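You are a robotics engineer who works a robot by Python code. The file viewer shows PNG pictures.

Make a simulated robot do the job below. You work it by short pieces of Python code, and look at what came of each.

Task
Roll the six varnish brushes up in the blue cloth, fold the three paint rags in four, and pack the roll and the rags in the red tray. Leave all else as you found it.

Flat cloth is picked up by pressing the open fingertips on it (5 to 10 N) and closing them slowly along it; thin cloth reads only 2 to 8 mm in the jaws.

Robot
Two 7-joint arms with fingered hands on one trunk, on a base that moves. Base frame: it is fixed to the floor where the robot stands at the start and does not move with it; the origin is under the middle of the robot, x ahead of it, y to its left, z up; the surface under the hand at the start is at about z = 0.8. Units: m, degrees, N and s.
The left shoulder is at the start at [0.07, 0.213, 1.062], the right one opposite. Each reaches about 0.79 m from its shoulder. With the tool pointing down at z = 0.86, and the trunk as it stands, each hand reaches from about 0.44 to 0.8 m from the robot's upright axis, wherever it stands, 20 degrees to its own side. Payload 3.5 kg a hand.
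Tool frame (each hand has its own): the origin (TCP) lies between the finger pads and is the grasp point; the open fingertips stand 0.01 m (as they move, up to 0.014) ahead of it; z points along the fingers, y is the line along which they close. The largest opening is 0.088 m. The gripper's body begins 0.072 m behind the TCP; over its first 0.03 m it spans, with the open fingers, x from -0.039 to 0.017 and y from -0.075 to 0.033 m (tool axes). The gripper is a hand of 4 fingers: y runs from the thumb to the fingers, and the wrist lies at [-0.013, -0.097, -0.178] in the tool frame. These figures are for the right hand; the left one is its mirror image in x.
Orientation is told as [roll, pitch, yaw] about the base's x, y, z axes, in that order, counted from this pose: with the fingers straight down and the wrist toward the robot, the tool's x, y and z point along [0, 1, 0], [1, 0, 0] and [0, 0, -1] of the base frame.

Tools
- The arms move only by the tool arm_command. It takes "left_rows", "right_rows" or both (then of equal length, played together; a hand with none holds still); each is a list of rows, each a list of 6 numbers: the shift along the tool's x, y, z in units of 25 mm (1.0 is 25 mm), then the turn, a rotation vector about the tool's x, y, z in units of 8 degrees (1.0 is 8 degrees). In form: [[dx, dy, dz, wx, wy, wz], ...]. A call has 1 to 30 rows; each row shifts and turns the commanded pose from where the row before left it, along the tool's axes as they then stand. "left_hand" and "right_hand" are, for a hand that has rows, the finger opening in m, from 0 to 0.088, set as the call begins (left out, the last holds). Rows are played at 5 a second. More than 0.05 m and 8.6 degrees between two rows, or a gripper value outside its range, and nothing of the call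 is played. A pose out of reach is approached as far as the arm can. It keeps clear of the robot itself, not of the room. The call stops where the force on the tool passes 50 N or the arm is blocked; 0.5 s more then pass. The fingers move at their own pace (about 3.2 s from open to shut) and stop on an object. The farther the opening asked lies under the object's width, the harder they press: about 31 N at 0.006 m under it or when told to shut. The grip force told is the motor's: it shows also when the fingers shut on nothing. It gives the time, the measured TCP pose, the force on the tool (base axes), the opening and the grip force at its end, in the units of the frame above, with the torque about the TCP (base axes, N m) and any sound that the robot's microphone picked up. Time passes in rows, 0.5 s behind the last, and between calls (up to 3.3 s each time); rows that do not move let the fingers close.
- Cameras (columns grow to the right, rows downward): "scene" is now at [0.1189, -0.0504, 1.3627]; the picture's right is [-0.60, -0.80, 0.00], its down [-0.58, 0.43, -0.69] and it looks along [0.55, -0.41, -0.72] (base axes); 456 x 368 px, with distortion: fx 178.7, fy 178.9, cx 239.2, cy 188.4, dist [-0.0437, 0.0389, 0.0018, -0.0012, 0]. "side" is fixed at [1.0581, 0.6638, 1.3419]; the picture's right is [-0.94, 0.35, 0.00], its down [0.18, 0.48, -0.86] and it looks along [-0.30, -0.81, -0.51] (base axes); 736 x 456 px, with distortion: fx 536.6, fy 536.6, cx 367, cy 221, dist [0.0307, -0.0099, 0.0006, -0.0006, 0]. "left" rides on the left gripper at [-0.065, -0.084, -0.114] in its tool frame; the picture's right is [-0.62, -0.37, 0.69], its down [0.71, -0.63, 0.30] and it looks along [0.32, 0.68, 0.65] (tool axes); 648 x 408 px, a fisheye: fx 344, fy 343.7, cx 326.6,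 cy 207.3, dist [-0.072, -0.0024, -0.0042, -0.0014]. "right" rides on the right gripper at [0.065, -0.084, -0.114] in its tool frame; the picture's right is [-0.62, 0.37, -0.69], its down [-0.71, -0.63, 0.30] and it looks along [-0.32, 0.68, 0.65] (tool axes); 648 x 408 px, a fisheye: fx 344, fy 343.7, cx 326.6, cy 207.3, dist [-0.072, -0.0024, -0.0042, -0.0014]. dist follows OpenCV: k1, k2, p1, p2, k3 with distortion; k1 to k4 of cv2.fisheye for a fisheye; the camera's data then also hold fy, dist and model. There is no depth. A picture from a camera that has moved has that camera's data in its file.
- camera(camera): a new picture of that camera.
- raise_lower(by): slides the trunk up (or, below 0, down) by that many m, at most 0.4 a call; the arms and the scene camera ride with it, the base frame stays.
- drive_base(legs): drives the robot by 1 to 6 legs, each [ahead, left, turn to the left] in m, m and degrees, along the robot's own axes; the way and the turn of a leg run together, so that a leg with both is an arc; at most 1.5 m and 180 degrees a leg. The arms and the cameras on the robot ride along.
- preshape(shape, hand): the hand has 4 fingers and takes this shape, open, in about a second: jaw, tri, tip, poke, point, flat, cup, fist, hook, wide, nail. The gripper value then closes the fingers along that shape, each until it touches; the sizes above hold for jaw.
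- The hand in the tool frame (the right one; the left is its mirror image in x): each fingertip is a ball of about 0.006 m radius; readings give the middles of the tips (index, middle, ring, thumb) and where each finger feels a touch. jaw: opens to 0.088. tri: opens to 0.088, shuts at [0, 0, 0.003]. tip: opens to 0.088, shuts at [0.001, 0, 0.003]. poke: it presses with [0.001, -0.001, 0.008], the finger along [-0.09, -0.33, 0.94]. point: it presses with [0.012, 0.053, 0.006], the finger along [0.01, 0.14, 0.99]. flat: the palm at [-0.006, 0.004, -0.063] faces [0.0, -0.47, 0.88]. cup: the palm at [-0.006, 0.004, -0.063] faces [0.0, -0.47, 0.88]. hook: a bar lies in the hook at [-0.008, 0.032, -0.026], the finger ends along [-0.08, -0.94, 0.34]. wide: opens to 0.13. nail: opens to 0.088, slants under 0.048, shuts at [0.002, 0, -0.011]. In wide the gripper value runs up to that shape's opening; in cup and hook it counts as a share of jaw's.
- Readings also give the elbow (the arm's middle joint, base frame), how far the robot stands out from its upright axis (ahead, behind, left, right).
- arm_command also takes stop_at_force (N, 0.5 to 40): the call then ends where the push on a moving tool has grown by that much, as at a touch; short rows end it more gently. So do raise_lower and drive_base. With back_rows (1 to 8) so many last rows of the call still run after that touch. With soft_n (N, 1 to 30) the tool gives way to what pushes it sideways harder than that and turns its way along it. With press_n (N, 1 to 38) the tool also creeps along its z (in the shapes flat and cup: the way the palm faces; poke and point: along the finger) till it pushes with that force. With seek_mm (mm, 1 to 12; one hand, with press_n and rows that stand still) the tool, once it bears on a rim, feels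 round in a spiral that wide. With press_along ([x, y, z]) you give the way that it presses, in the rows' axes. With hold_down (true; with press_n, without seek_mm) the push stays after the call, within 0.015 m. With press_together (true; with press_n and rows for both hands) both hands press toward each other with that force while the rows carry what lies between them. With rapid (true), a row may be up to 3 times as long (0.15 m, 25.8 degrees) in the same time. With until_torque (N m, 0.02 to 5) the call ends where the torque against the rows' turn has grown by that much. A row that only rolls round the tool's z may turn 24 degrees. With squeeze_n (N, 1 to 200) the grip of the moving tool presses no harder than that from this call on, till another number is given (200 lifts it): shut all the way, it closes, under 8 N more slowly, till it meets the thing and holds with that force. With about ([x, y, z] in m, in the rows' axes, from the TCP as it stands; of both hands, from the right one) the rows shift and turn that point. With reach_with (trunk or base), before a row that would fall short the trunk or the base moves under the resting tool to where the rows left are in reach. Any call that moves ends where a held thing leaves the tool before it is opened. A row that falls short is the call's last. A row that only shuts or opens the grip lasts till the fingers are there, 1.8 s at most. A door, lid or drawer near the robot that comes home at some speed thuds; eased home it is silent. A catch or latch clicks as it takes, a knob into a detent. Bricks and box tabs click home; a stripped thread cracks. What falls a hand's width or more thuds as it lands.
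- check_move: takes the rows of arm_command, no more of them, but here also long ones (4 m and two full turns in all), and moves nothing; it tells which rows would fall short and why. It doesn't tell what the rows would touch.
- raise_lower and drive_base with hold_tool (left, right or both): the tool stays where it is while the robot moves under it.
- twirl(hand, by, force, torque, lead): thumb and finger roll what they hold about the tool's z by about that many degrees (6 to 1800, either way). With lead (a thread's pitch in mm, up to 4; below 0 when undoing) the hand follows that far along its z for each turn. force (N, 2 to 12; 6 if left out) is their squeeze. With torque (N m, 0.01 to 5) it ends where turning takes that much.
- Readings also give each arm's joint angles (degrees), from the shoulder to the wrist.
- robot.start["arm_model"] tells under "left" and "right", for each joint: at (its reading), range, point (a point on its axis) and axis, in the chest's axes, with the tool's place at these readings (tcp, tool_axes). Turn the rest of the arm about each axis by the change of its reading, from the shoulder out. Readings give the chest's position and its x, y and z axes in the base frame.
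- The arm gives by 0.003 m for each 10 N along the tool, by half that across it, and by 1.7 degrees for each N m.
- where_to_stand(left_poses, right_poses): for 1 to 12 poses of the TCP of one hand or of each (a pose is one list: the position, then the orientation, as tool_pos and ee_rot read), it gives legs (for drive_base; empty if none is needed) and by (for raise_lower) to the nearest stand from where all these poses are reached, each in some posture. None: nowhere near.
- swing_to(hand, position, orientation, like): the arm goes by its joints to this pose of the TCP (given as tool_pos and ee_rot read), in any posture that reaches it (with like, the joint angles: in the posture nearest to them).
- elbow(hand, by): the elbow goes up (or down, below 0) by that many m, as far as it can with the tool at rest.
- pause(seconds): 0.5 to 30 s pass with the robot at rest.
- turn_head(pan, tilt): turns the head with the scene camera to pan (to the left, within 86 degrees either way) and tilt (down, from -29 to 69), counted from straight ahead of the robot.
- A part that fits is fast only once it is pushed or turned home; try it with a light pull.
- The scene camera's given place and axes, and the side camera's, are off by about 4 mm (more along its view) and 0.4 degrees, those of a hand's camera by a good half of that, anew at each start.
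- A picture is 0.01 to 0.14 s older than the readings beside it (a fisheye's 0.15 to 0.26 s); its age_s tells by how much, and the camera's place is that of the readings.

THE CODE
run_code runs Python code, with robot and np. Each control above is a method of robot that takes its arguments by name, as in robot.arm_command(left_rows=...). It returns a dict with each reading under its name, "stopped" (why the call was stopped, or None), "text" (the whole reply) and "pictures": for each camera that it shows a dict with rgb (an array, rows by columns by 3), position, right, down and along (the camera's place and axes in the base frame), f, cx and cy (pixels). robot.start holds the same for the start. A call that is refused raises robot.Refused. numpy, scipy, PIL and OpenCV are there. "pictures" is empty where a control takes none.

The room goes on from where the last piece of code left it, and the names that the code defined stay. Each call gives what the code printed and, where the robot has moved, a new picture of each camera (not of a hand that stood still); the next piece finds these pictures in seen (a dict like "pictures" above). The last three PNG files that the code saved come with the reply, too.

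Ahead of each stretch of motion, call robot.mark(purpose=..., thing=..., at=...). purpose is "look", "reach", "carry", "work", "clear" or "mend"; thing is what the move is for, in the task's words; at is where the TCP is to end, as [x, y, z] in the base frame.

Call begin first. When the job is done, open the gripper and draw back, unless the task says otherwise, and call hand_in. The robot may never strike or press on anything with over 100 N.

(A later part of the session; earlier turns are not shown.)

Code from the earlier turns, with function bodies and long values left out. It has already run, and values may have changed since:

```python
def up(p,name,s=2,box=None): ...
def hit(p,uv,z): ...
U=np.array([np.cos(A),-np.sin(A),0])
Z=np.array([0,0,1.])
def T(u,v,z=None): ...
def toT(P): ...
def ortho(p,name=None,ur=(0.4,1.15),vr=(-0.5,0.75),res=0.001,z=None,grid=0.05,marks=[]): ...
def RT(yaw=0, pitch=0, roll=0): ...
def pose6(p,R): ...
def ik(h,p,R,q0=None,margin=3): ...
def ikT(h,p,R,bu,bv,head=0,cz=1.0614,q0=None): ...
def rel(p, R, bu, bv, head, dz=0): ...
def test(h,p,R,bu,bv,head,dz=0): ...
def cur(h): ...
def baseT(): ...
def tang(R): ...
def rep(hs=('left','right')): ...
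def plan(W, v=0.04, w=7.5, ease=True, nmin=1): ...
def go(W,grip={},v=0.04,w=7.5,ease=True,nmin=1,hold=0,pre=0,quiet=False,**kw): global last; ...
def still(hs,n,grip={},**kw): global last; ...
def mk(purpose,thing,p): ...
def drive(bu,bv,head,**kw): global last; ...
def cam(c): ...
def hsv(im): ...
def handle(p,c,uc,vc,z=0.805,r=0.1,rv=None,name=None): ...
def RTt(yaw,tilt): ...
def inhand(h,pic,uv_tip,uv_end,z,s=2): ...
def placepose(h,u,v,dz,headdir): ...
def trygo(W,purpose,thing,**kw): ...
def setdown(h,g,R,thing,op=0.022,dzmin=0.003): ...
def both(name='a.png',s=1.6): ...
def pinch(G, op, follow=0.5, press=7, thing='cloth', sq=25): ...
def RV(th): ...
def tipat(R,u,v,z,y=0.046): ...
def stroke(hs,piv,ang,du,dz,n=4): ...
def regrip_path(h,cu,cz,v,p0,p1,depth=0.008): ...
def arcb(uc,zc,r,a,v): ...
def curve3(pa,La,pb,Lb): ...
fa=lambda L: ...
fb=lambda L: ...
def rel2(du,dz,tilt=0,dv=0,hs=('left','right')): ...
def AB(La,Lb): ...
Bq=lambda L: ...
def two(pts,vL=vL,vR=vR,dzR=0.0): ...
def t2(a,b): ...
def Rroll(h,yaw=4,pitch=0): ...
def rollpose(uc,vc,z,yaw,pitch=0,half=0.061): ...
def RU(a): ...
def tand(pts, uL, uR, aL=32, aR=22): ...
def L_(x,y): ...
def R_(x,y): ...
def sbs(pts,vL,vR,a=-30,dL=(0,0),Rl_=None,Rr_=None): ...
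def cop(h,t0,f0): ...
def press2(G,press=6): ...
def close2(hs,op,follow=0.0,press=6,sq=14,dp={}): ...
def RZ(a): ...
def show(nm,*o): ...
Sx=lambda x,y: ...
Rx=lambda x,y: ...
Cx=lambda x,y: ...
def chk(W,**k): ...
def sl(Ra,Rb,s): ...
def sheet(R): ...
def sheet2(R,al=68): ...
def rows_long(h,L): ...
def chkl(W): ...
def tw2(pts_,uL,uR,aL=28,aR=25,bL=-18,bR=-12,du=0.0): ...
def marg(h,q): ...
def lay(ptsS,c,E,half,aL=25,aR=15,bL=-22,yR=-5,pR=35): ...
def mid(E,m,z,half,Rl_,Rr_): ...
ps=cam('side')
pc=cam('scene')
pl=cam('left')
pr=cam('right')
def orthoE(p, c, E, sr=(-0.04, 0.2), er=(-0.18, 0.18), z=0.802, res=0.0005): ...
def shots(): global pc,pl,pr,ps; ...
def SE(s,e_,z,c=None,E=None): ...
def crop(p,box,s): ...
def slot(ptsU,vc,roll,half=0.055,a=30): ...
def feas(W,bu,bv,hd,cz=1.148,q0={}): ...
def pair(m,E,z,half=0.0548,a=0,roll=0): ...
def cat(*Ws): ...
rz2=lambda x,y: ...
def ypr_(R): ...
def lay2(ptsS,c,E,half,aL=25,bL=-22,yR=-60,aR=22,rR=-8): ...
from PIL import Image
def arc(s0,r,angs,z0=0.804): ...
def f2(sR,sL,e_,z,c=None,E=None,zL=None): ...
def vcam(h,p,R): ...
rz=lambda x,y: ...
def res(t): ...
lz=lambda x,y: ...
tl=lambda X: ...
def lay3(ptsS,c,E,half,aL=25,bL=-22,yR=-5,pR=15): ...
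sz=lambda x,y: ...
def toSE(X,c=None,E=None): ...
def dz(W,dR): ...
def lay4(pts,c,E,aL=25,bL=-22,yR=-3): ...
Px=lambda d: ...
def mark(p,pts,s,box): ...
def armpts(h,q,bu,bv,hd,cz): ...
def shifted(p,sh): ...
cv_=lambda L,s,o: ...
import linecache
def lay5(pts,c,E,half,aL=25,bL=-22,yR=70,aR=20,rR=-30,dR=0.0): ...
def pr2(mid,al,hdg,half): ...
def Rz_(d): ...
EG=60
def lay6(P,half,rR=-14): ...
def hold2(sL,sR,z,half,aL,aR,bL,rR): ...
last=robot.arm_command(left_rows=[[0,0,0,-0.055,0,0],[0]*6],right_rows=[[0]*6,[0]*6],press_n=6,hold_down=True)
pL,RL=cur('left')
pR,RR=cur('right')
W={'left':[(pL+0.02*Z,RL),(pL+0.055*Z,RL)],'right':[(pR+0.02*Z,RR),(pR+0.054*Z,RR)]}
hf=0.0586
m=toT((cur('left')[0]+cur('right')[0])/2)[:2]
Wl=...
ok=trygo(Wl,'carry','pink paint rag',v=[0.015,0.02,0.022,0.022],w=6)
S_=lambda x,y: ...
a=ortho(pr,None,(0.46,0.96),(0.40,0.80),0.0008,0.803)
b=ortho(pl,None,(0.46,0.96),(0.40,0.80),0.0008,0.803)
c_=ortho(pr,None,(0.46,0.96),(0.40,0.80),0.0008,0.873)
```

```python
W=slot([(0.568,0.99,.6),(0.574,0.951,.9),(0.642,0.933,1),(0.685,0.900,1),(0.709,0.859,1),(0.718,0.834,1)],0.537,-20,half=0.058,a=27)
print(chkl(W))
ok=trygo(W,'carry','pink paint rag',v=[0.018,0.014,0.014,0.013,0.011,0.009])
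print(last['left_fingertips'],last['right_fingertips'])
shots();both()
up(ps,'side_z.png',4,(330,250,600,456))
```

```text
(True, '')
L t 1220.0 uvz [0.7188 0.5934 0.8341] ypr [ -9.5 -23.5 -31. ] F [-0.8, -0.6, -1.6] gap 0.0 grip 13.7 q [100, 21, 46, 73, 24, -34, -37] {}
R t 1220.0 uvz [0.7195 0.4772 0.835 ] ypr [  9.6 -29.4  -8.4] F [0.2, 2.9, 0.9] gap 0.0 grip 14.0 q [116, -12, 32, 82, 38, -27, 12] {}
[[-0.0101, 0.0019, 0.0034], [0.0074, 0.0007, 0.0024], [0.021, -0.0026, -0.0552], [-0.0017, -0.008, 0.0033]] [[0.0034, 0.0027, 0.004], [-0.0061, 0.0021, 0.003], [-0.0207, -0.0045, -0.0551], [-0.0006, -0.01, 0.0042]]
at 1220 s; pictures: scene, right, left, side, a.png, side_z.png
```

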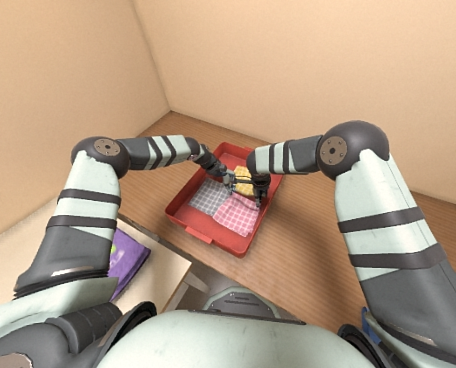

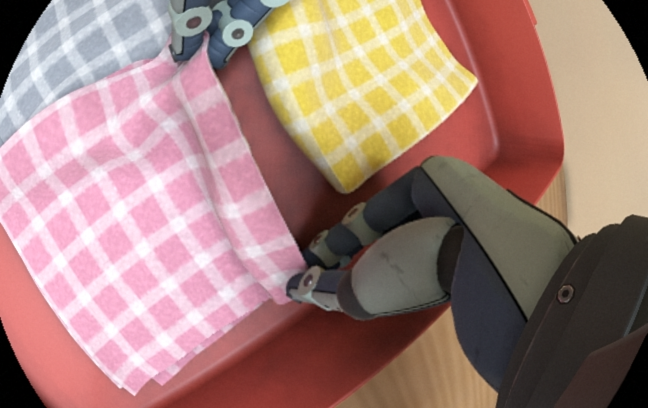

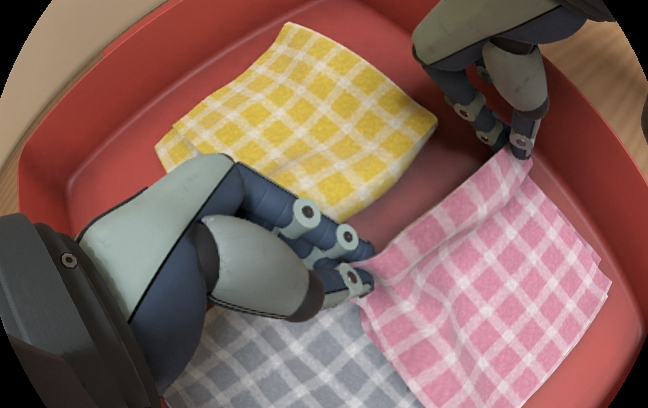

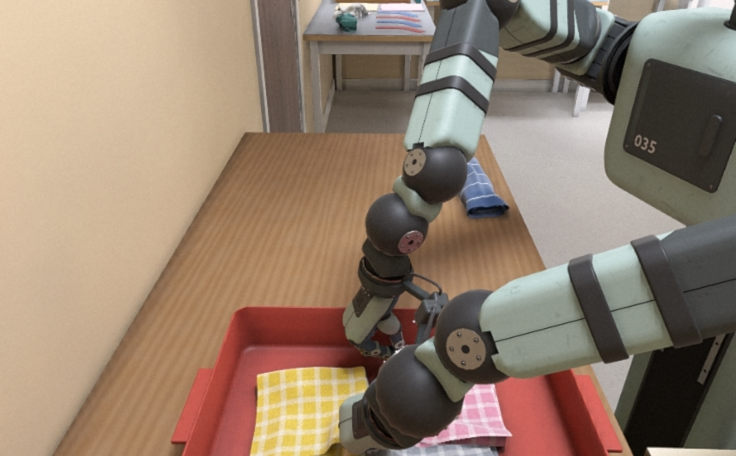

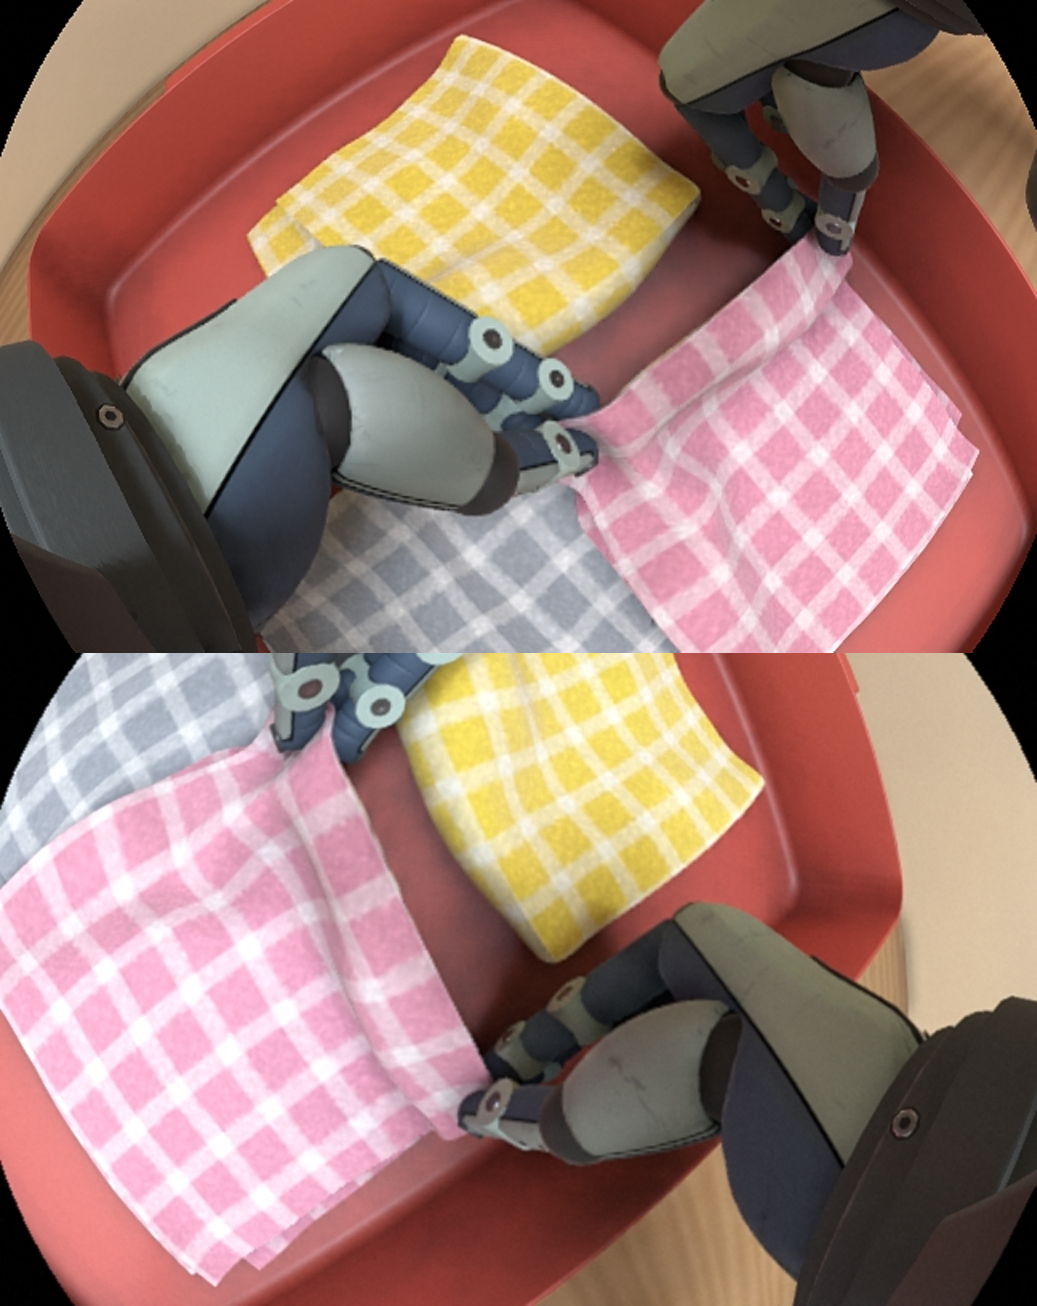

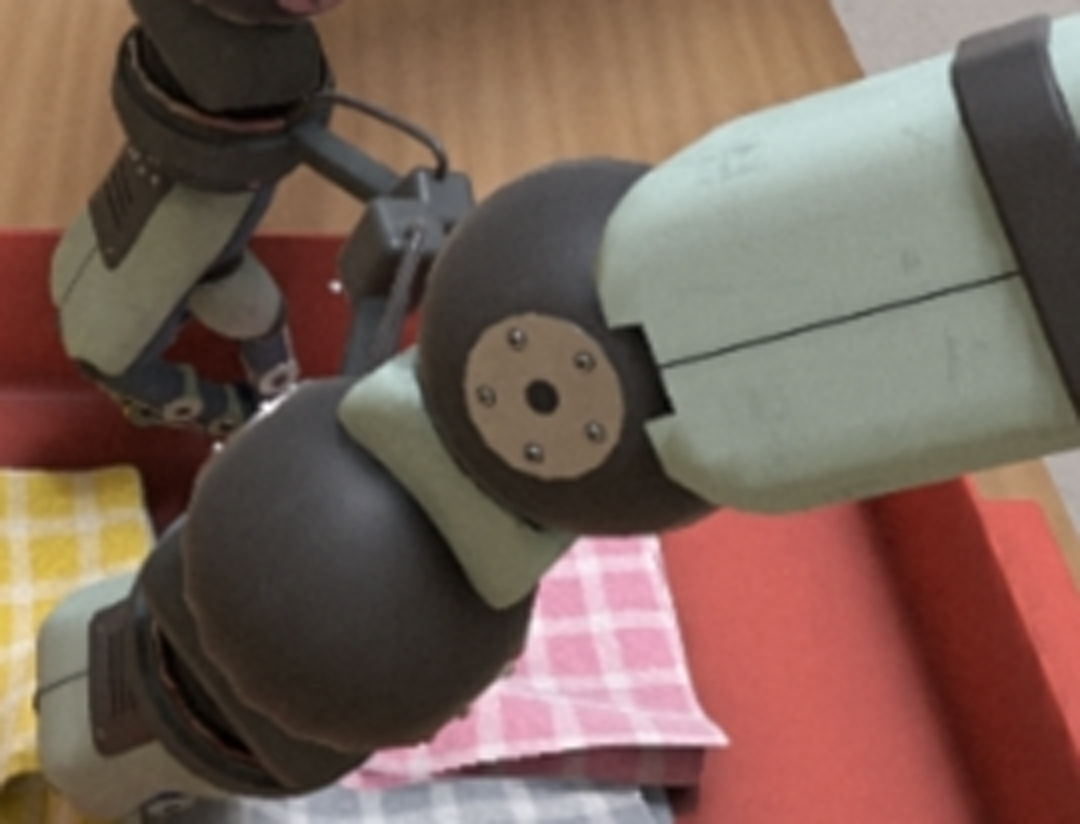

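```python
W=slot([(0.727,0.842,1),(0.738,0.868,0.85),(0.735,0.945,0.3)],0.537,-16,half=0.0585,a=27)
W['left'][0]=slot([(0.727,0.842,1)],0.537,-20,half=0.058,a=27)['left'][0];W['right'][0]=slot([(0.727,0.842,1)],0.537,-20,half=0.058,a=27)['right'][0]
ok=trygo(W,'clear','pink paint rag',grip={'left':0.026,'right':0.026},v=[0.0024,0.008,0.02],pre=1)
shots();both()
a=ortho(pr,None,(0.48,0.96),(0.40,0.80),0.0007,0.808);b=ortho(pl,None,(0.48,0.96),(0.40,0.80),0.0007,0.808)
Image.fromarray(np.hstack([a,b])).save('o.png')
up(ps,'side_z.png',3,(220,280,600,456))
```

```text
L t 1224.1 uvz [0.7356 0.5955 0.9448] ypr [ -8.3  -5.7 -23.9] F [-0.4, 0.0, -1.6] gap 0.0264 grip 0.0 q [115, 32, 51, 92, 24, -19, -40] {}
R t 1224.1 uvz [0.7355 0.478  0.9441] ypr [  8.9 -11.   -7.4] F [0.3, 1.7, -0.1] gap 0.026 grip 0.0 q [135, -10, 39, 98, 46, -16, 20] {}
at 1224 s; pictures: scene, right, left, side, a.png, o.png, side_z.png
```

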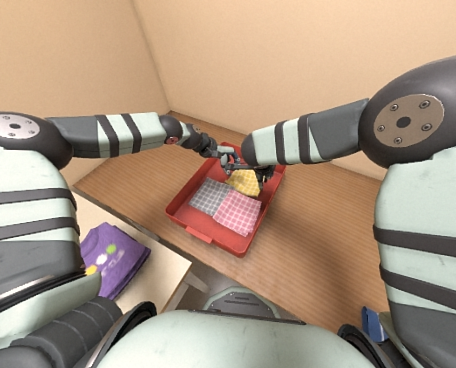

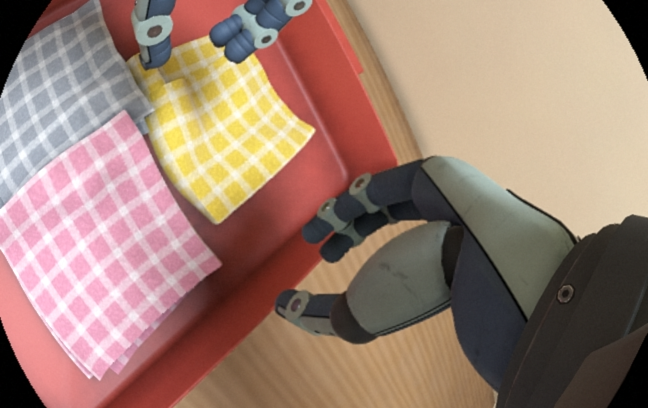

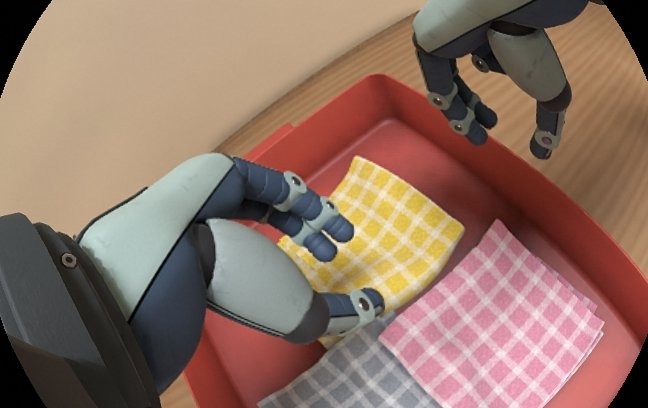

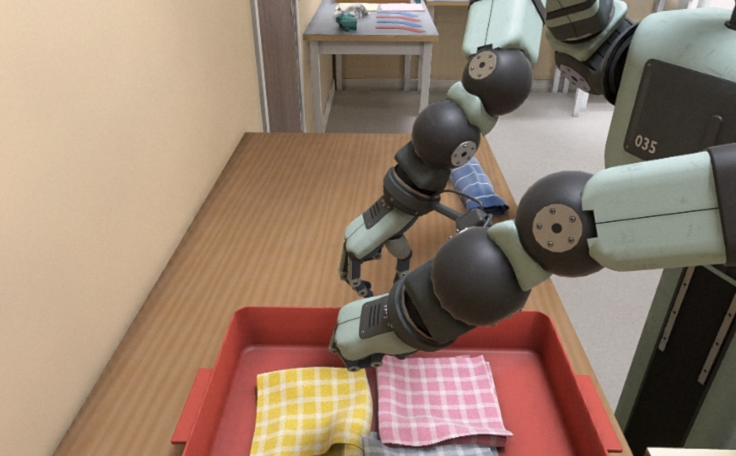

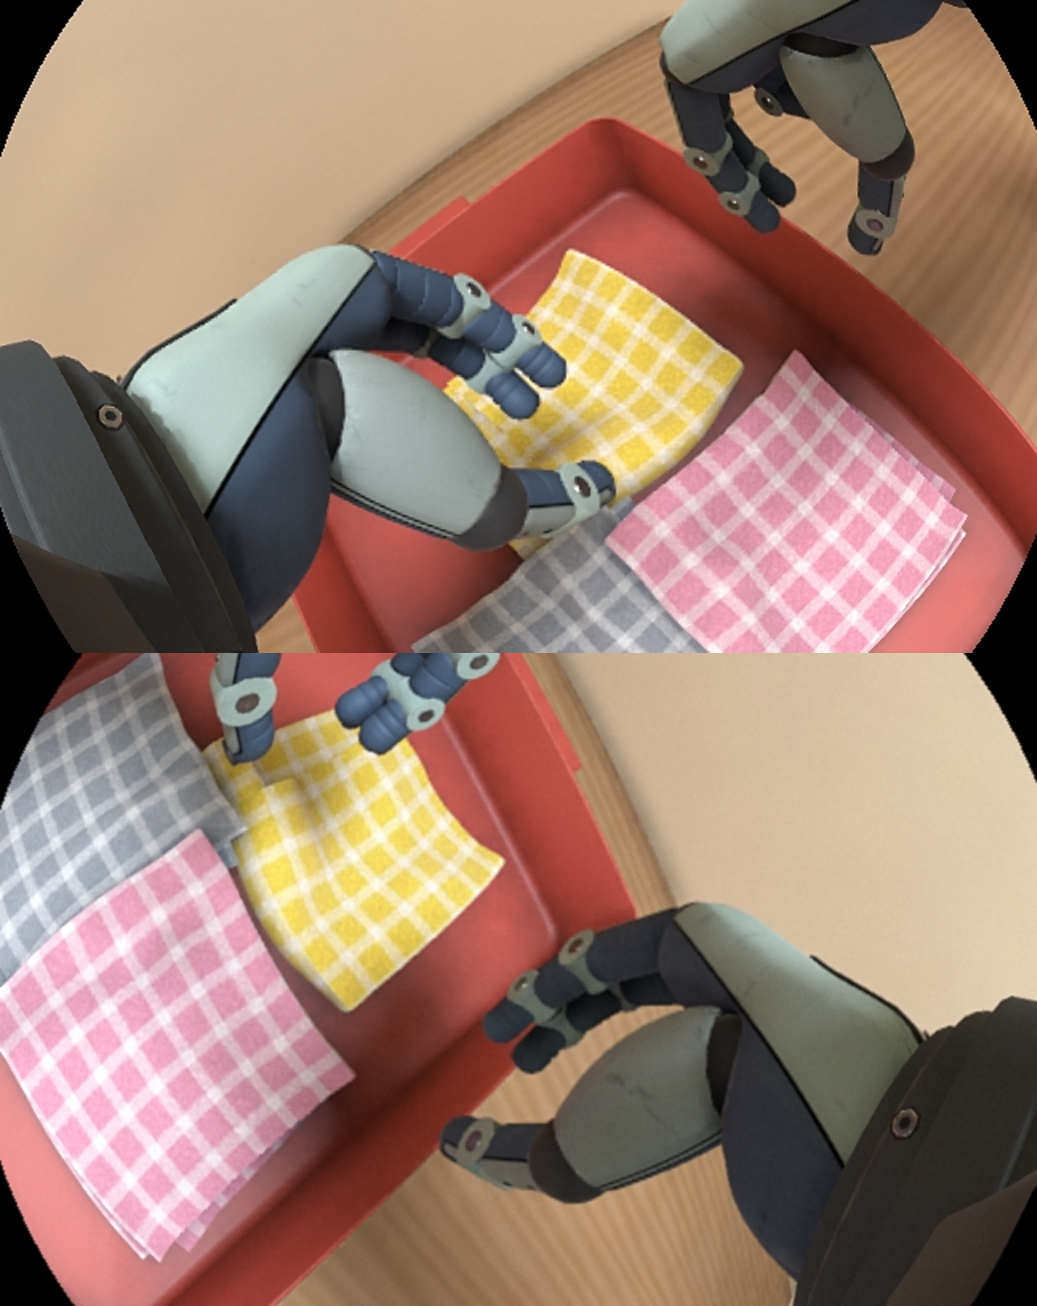

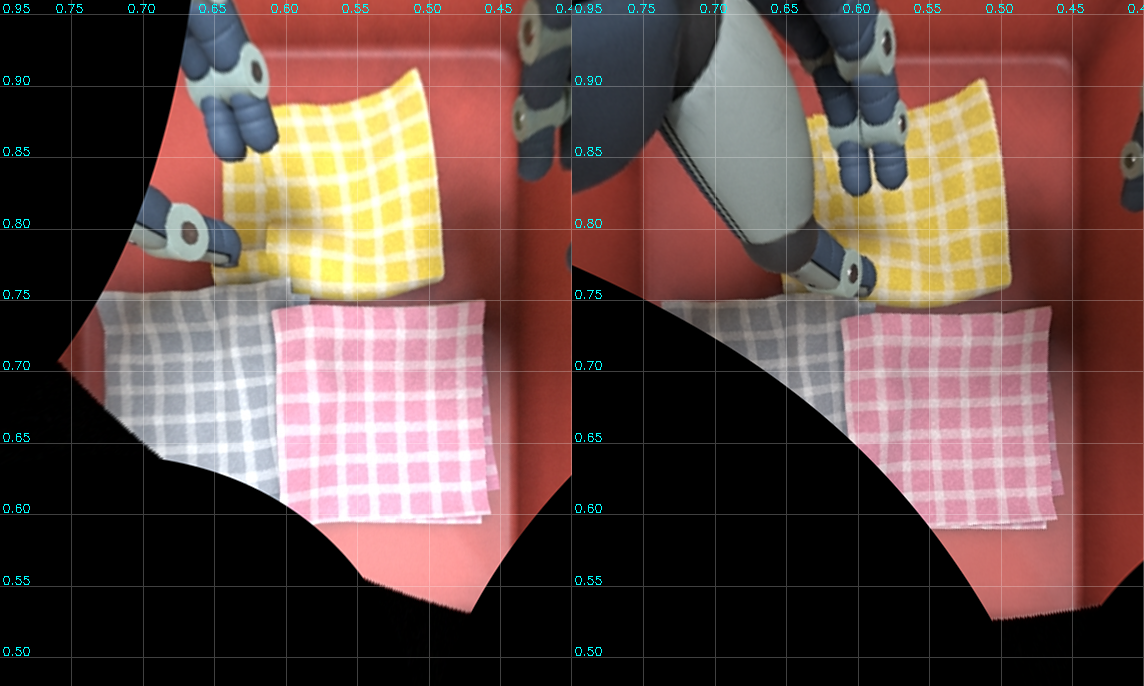

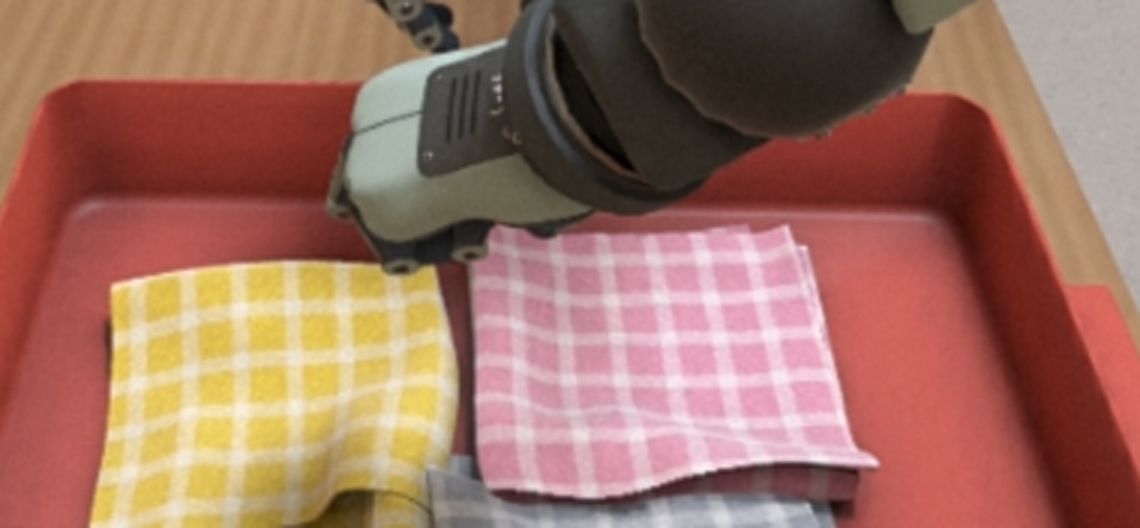

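```python
acc=np.mean([cam('right')['rgb'].astype(float) for i in range(3)],0).astype(np.uint8)
up(acc,'r.png',5,(110,20,330,240))
acc=np.mean([cam('side')['rgb'].astype(float) for i in range(3)],0).astype(np.uint8)
up(acc,'s.png',8,(240,350,390,456))
show('far right',(pl,L_(570,250)),(pr,R_(504,860)))
show('far right',(ps,(257,374.5)),(pr,R_(504,860)))
show('near right',(pl,L_(742,362)),(pr,R_(348,1008)))
show('pink near left top',(ps,(512.3,434.5)),(pc,(212,218)))
up(pc,'c.png',9,(180,155,280,250))
```

```text
far right [0.9025 0.512  0.8136] [0.0035 0.0035]
far right [0.8944 0.5128 0.8237] [0.0021 0.0021]
near right [0.7641 0.4924 0.8101] [0.0024 0.0024]
pink near left top [0.5848 0.6005 0.8257] [0.0021 0.0021]
at 1224 s; pictures: r.png, s.png, c.png
```

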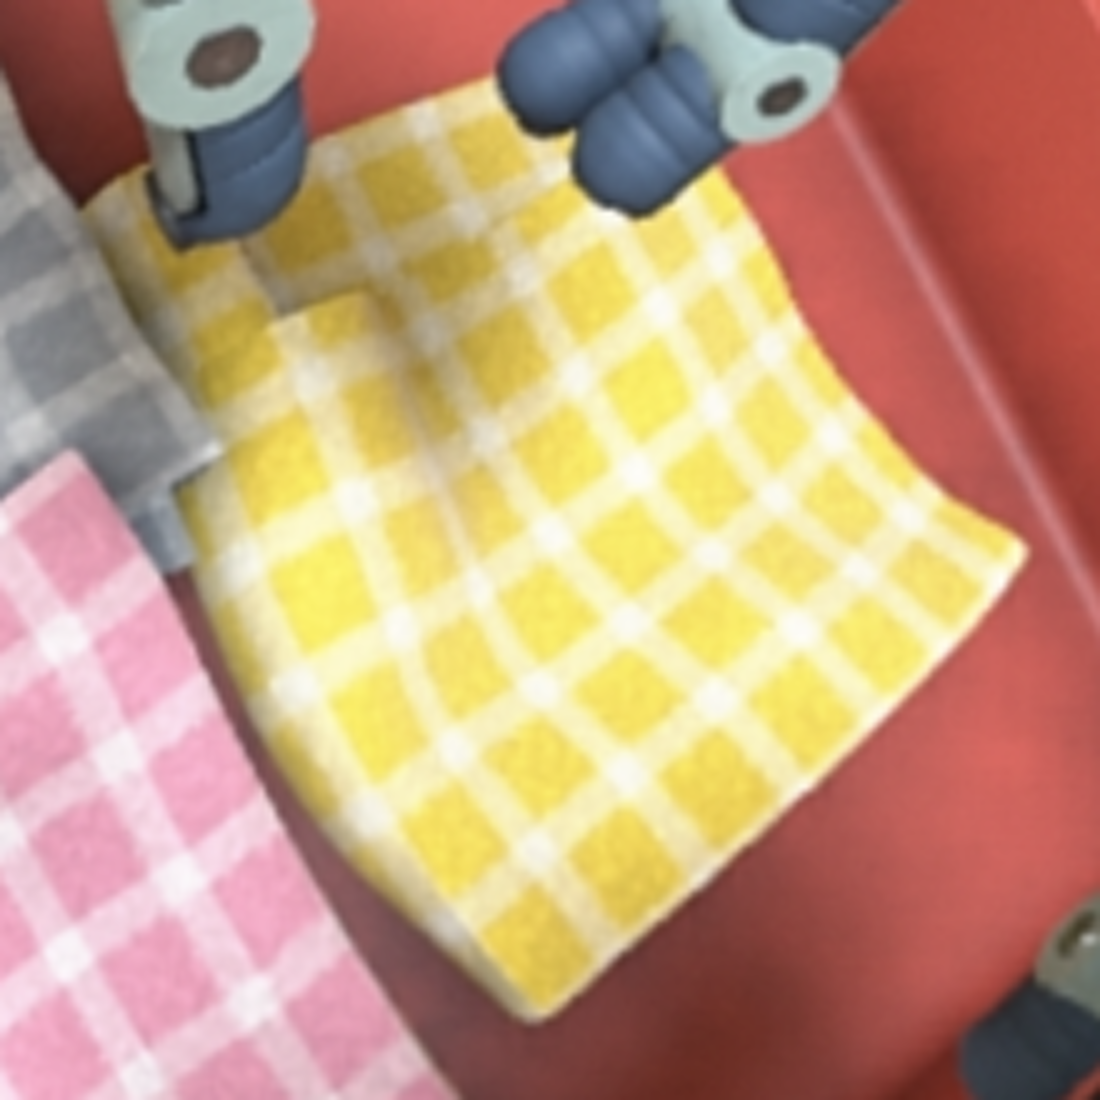

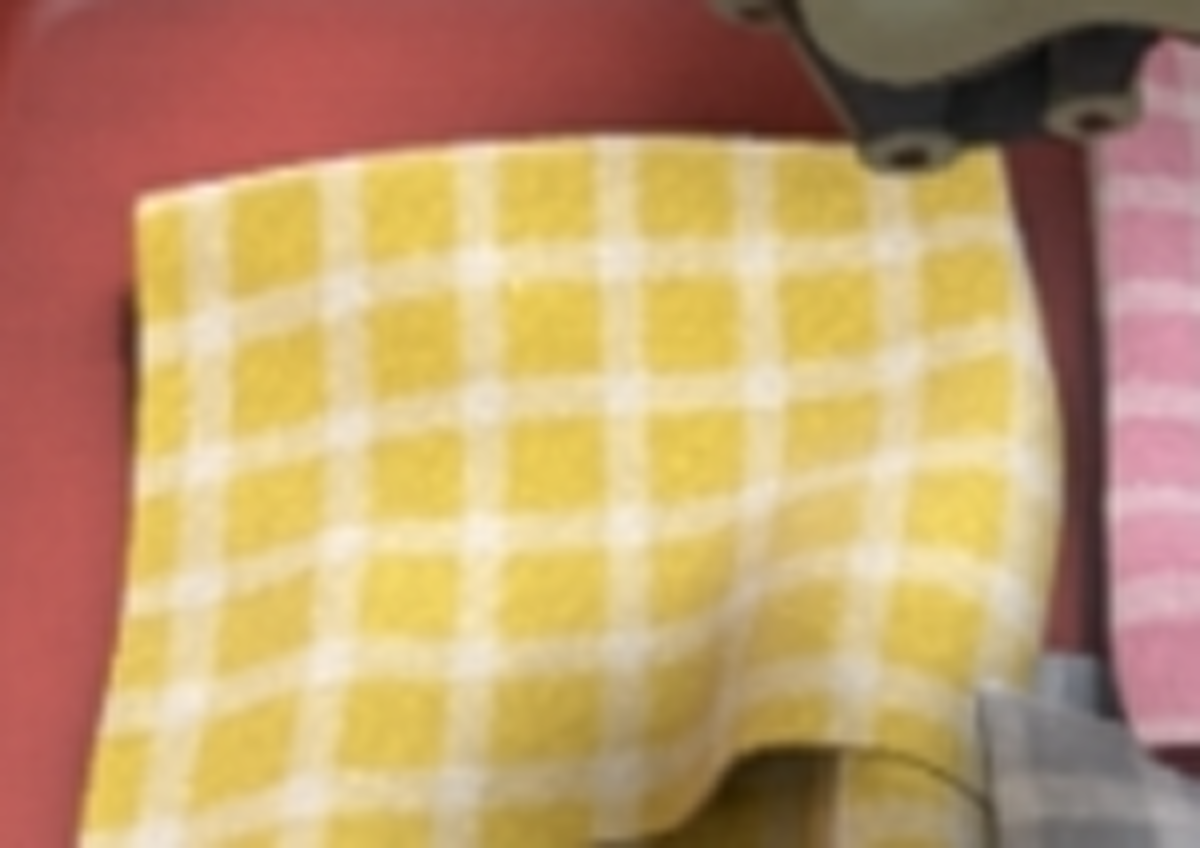

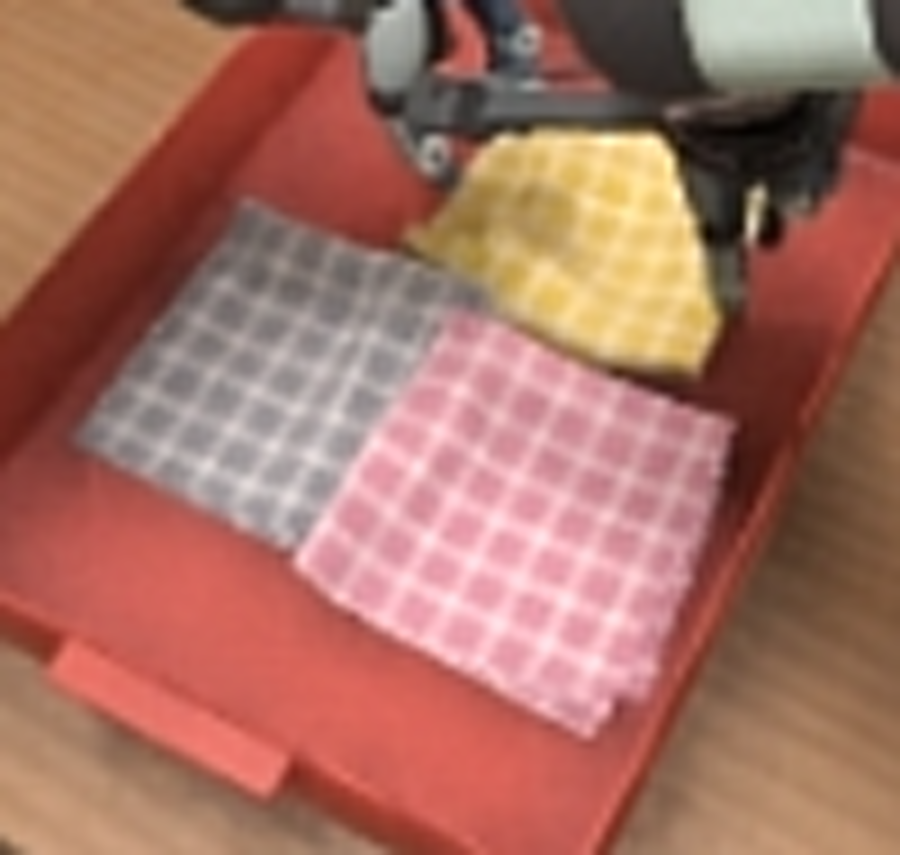

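```python
Rs=RT(-5,0,-10)
W={'left':[(T(0.815,0.603,0.885),sl(cur('left')[1],Rs,0.8)),(T(0.840,0.605,0.835),Rs),(T(0.841,0.605,0.8175),Rs)]}
ok=trygo(W,'reach','yellow paint rag',v=[0.025,0.02,0.007])
if ok:
    mk('work','yellow paint rag, smooth it',T(0.854,0.605,0.814))
    p,R=cur('left');d=R.T@(U*0.0026)/0.025
    last=robot.arm_command(left_rows=[[0.]*6]*4+[[float(d[0]),float(d[1]),0,0,0,0]]*5,press_n=2.5);rep(['left'])
    shots();both()
    up(ps,'s.png',8,(240,350,390,456))
```

```text
L t 1226.5 uvz [0.8407 0.604  0.8176] ypr [ -5.1   0.2 -10.1] F [-0.3, -0.5, -0.3] gap 0.0264 grip 0.1 q [95, 10, 45, 60, 15, -10, -46] {}
L t 1228.6 uvz [0.8531 0.6034 0.8164] ypr [ -5.1   0.4 -10.1] F [-2.0, 0.0, 3.2] gap 0.0248 grip 0.0 q [94, 7, 45, 54, 15, -13, -46] {}
at 1229 s; pictures: scene, left, side, a.png, s.png
```

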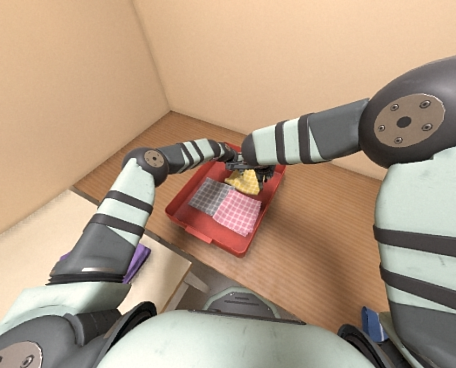

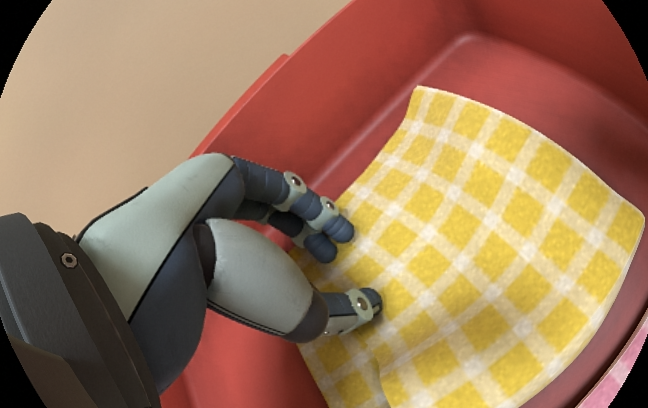

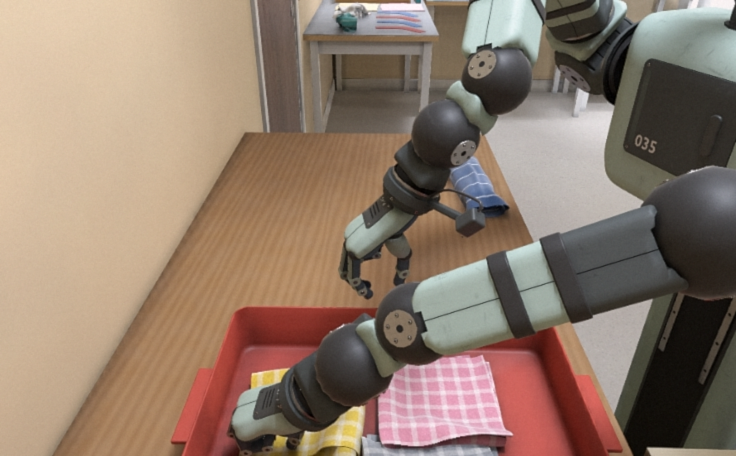

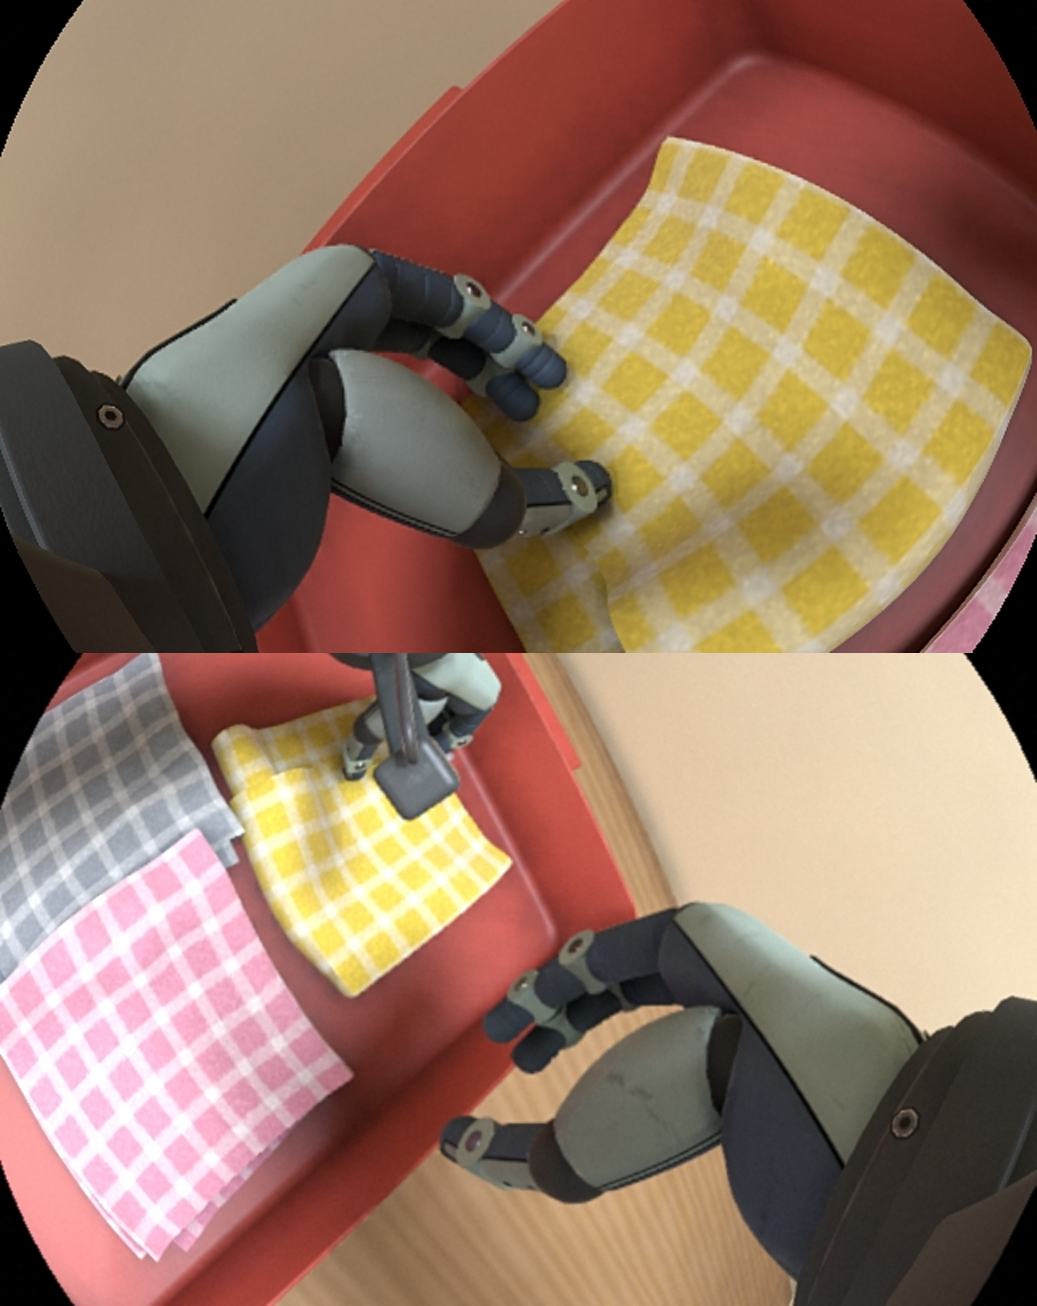

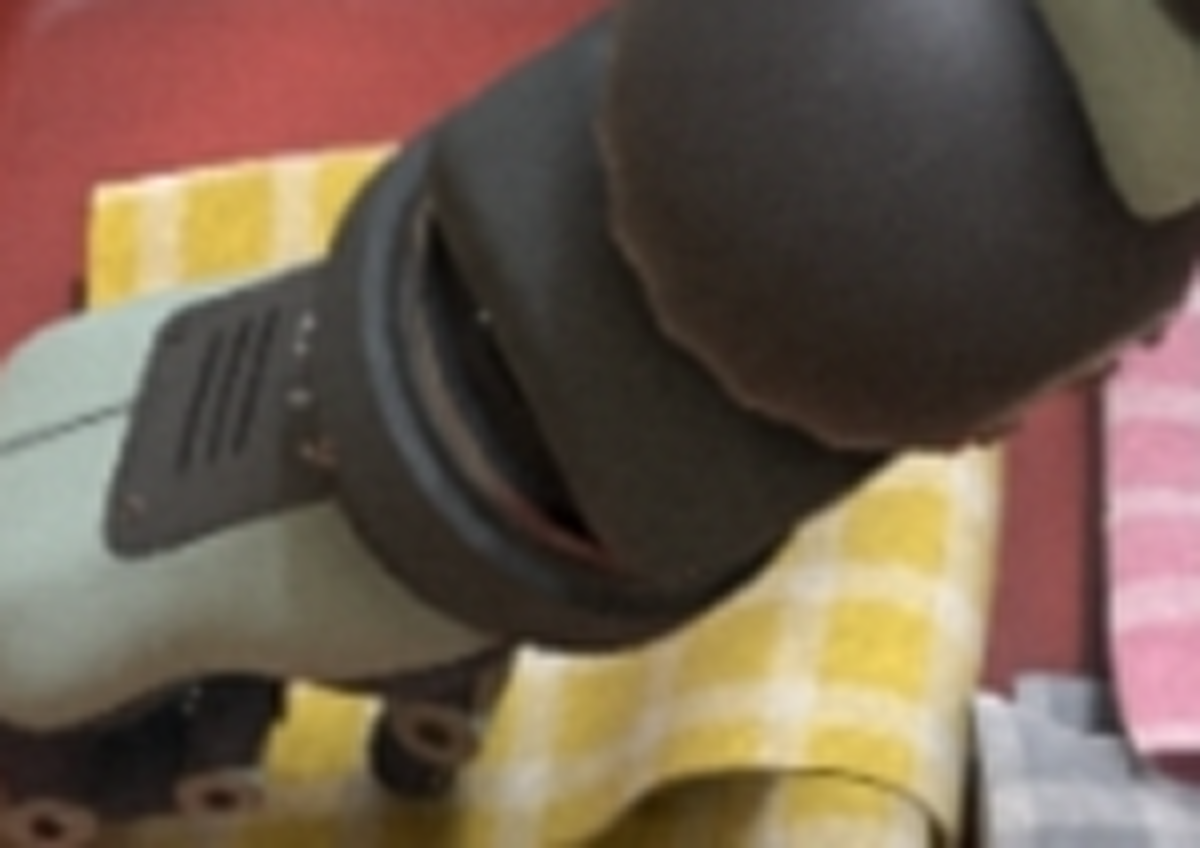

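```python
hits=[]
for fn,ent in linecache.cache.items():
    try:
        txt=''.join(ent[2])
        if fn.startswith('code') and ('rollpose(' in txt or 'Rroll' in txt) and int(fn[4:])<358: hits.append((int(fn[4:]),txt))
    except Exception as e: pass
hits.sort()
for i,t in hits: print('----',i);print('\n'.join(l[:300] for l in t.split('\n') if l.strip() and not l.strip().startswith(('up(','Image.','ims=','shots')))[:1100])
```

```text
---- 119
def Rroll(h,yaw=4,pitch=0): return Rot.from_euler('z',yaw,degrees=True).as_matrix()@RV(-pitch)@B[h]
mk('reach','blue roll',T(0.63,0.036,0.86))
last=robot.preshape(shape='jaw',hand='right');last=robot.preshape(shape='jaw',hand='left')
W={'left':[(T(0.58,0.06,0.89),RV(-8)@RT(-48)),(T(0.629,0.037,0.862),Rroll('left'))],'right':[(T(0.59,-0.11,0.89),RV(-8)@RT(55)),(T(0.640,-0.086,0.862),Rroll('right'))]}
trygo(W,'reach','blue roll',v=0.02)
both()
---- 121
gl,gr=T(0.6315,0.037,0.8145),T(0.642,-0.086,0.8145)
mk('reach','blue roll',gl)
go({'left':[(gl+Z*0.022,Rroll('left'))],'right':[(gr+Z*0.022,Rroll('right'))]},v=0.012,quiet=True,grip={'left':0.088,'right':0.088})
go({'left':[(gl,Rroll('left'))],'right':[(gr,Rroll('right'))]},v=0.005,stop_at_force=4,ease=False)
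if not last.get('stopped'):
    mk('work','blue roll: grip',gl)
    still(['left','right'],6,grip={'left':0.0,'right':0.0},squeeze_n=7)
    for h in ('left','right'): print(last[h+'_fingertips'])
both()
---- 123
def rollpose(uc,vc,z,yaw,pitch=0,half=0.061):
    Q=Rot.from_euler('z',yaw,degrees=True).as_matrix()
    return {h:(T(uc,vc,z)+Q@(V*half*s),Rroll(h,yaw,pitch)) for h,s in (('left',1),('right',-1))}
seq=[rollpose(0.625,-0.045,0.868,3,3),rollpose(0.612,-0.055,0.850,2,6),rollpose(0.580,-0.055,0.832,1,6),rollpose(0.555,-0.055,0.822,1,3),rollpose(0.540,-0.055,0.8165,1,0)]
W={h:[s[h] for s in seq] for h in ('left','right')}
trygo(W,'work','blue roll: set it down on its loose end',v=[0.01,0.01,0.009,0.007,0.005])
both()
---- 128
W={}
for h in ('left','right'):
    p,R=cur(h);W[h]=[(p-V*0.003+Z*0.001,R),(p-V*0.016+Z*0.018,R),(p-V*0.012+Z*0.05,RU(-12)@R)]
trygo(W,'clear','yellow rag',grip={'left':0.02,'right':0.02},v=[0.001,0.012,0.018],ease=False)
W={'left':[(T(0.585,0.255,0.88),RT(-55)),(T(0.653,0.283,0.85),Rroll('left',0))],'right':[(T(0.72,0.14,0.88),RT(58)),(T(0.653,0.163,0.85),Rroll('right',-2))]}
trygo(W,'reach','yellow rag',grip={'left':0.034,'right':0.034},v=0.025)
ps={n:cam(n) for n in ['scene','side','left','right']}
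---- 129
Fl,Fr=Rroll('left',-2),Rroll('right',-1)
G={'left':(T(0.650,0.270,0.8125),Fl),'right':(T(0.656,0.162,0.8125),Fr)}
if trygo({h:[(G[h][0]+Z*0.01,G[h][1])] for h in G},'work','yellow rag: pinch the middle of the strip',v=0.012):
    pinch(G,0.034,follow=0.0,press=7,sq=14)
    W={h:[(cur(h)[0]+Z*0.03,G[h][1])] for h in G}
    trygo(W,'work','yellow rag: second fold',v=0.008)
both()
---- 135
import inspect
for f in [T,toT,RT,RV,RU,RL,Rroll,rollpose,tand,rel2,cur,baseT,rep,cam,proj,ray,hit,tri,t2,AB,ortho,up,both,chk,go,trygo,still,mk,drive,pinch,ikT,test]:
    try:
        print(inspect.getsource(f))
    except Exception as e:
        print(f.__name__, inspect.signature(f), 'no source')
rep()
at 1229 s; pictures: none, as the robot has not moved
```

```python
def relbase(P,b_from,b_to):
    # poses wanted at base b_to, expressed for the present base b_from
    Q=RZ(b_from[2]-b_to[2]);o0=T(b_to[0],b_to[1],0);o1=T(b_from[0],b_from[1],0)
    return {h:(o1+Q@(p-o0),Q@R) for h,(p,R) in P.items()}
bP=(0.165,0.0,0.0)
for z in (0.93,0.815):
    o=feas({h:[v_] for h,v_ in rollpose(0.54,-0.055,z,1).items()},*bP,1.147,{h:np.array(last[h+'_joint angles'],float) for h in ('left','right')})
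    print({h:(round(o[h][0][0],2),o[h][0][1].round().astype(int).tolist()) for h in o})
G0=relbase(rollpose(0.54,-0.055,0.935,1),baseT(),bP)
pL,RL=cur('left');pR,RR=cur('right')
W={'left':[(pL+0.03*Z,RL),(T(0.78,0.57,0.935),sl(RL,G0['left'][1],0.4)),G0['left']],'right':[(pR+0.002*Z,RR),(T(0.70,0.44,0.945),sl(RR,G0['right'][1],0.4)),G0['right']]}
print(chkl(W),toT(G0['left'][0]),toT(G0['right'][0]))
ok=trygo(W,'clear','yellow paint rag',v=[0.012,0.03,0.03])
if ok:
    shots();up(ps,'s.png',3,(220,280,600,456));up(pc,'c.png',7,(160,135,300,265))
    a=ortho(pr,None,(0.48,0.96),(0.40,0.80),0.0007,0.808);b=ortho(pl,None,(0.48,0.96),(0.40,0.80),0.0007,0.808)
    Image.fromarray(np.hstack([a,b])).save('o.png')
```

```text
Traceback (most recent call last):
  File "code430", line 7, in <module>
    o=feas({h:[v_] for h,v_ in rollpose(0.54,-0.055,z,1).items()},*bP,1.147,{h:np.array(last[h+'_joint angles'],float) for h in ('left','right')})
                               ~~~~~~~~^^^^^^^^^^^^^^^^^
  File "code123", line 3, in rollpose
    return {h:(T(uc,vc,z)+Q@(V*half*s),Rroll(h,yaw,pitch)) for h,s in (('left',1),('right',-1))}
                                       ~~~~~^^^^^^^^^^^^^
  File "code119", line 1, in Rroll
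    def Rroll(h,yaw=4,pitch=0): return Rot.from_euler('z',yaw,degrees=True).as_matrix()@RV(-pitch)@B[h]
                                                                                                   ~^^^
TypeError: tuple indices must be integers or slices, not str
at 1229 s; pictures: none, as the robot has not moved
```

```python
B={'left':RT(-7,0,-7),'right':RT(10,0,7)}
for z in (0.93,0.815):
    o=feas({h:[v_] for h,v_ in rollpose(0.54,-0.055,z,1).items()},*bP,1.147,{h:np.array(last[h+'_joint angles'],float) for h in ('left','right')})
    print({h:(round(o[h][0][0],2),o[h][0][1].round().astype(int).tolist()) for h in o})
G0=relbase(rollpose(0.54,-0.055,0.935,1),baseT(),bP)
pL,RL=cur('left');pR,RR=cur('right')
W={'left':[(pL+0.03*Z,RL),(T(0.78,0.57,0.935),sl(RL,G0['left'][1],0.4)),G0['left']],'right':[(pR+0.002*Z,RR),(T(0.70,0.44,0.945),sl(RR,G0['right'][1],0.4)),G0['right']]}
print(chkl(W),toT(G0['left'][0]),toT(G0['right'][0]))
ok=trygo(W,'clear','yellow paint rag',v=[0.012,0.03,0.03])
if ok:
    shots();up(ps,'s.png',3,(220,280,600,456));up(pc,'c.png',7,(160,135,300,265))
    a=ortho(pr,None,(0.48,0.96),(0.40,0.80),0.0007,0.808);b=ortho(pl,None,(0.48,0.96),(0.40,0.80),0.0007,0.808)
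    Image.fromarray(np.hstack([a,b])).save('o.png')
```

```text
{'left': (np.float64(0.01), [133, 0, 57, 136, 53, 23, 35]), 'right': (np.float64(14.52), [95, 46, 93, 141, 81, 25, -6])}
{'left': (np.float64(0.0), [109, -5, 48, 126, 56, 43, 32]), 'right': (np.float64(0.0), [117, 18, 22, 136, 11, 50, -16])}
(False, 'right hand would fall short: row 3 (row 3: joint 4 at its end (1 is at the shoulder); short by 0.011 m and 2.0 degrees; the last pose is in reach with the trunk moved by 0.05 m; with reach_with the ro') [0.6    0.4751 0.935 ] [0.6481 0.363  0.935 ]
NOT MOVED: right hand would fall short: row 14 (row 14: joint 4 at its end (1 is at the shoulder); short by 0.011 m and 2.0 degrees; the last pose is in reach with the trunk moved by 0.05 m; with reach_with the robot looks for a place from which the rows are in reach)
left fingertips at the last pose, as now bent (base frame): [[0.752, 0.213, 0.932], [0.752, 0.227, 0.93], [0.73, 0.249, 0.978], [0.715, 0.224, 0.931]]
right fingertips at the last pose, as now bent (base frame): [[0.754, 0.112, 0.932], [0.757, 0.098, 0.931], [0.736, 0.073, 0.979], [0.717, 0.097, 0.932]]
at 1229 s; pictures: scene, side
```

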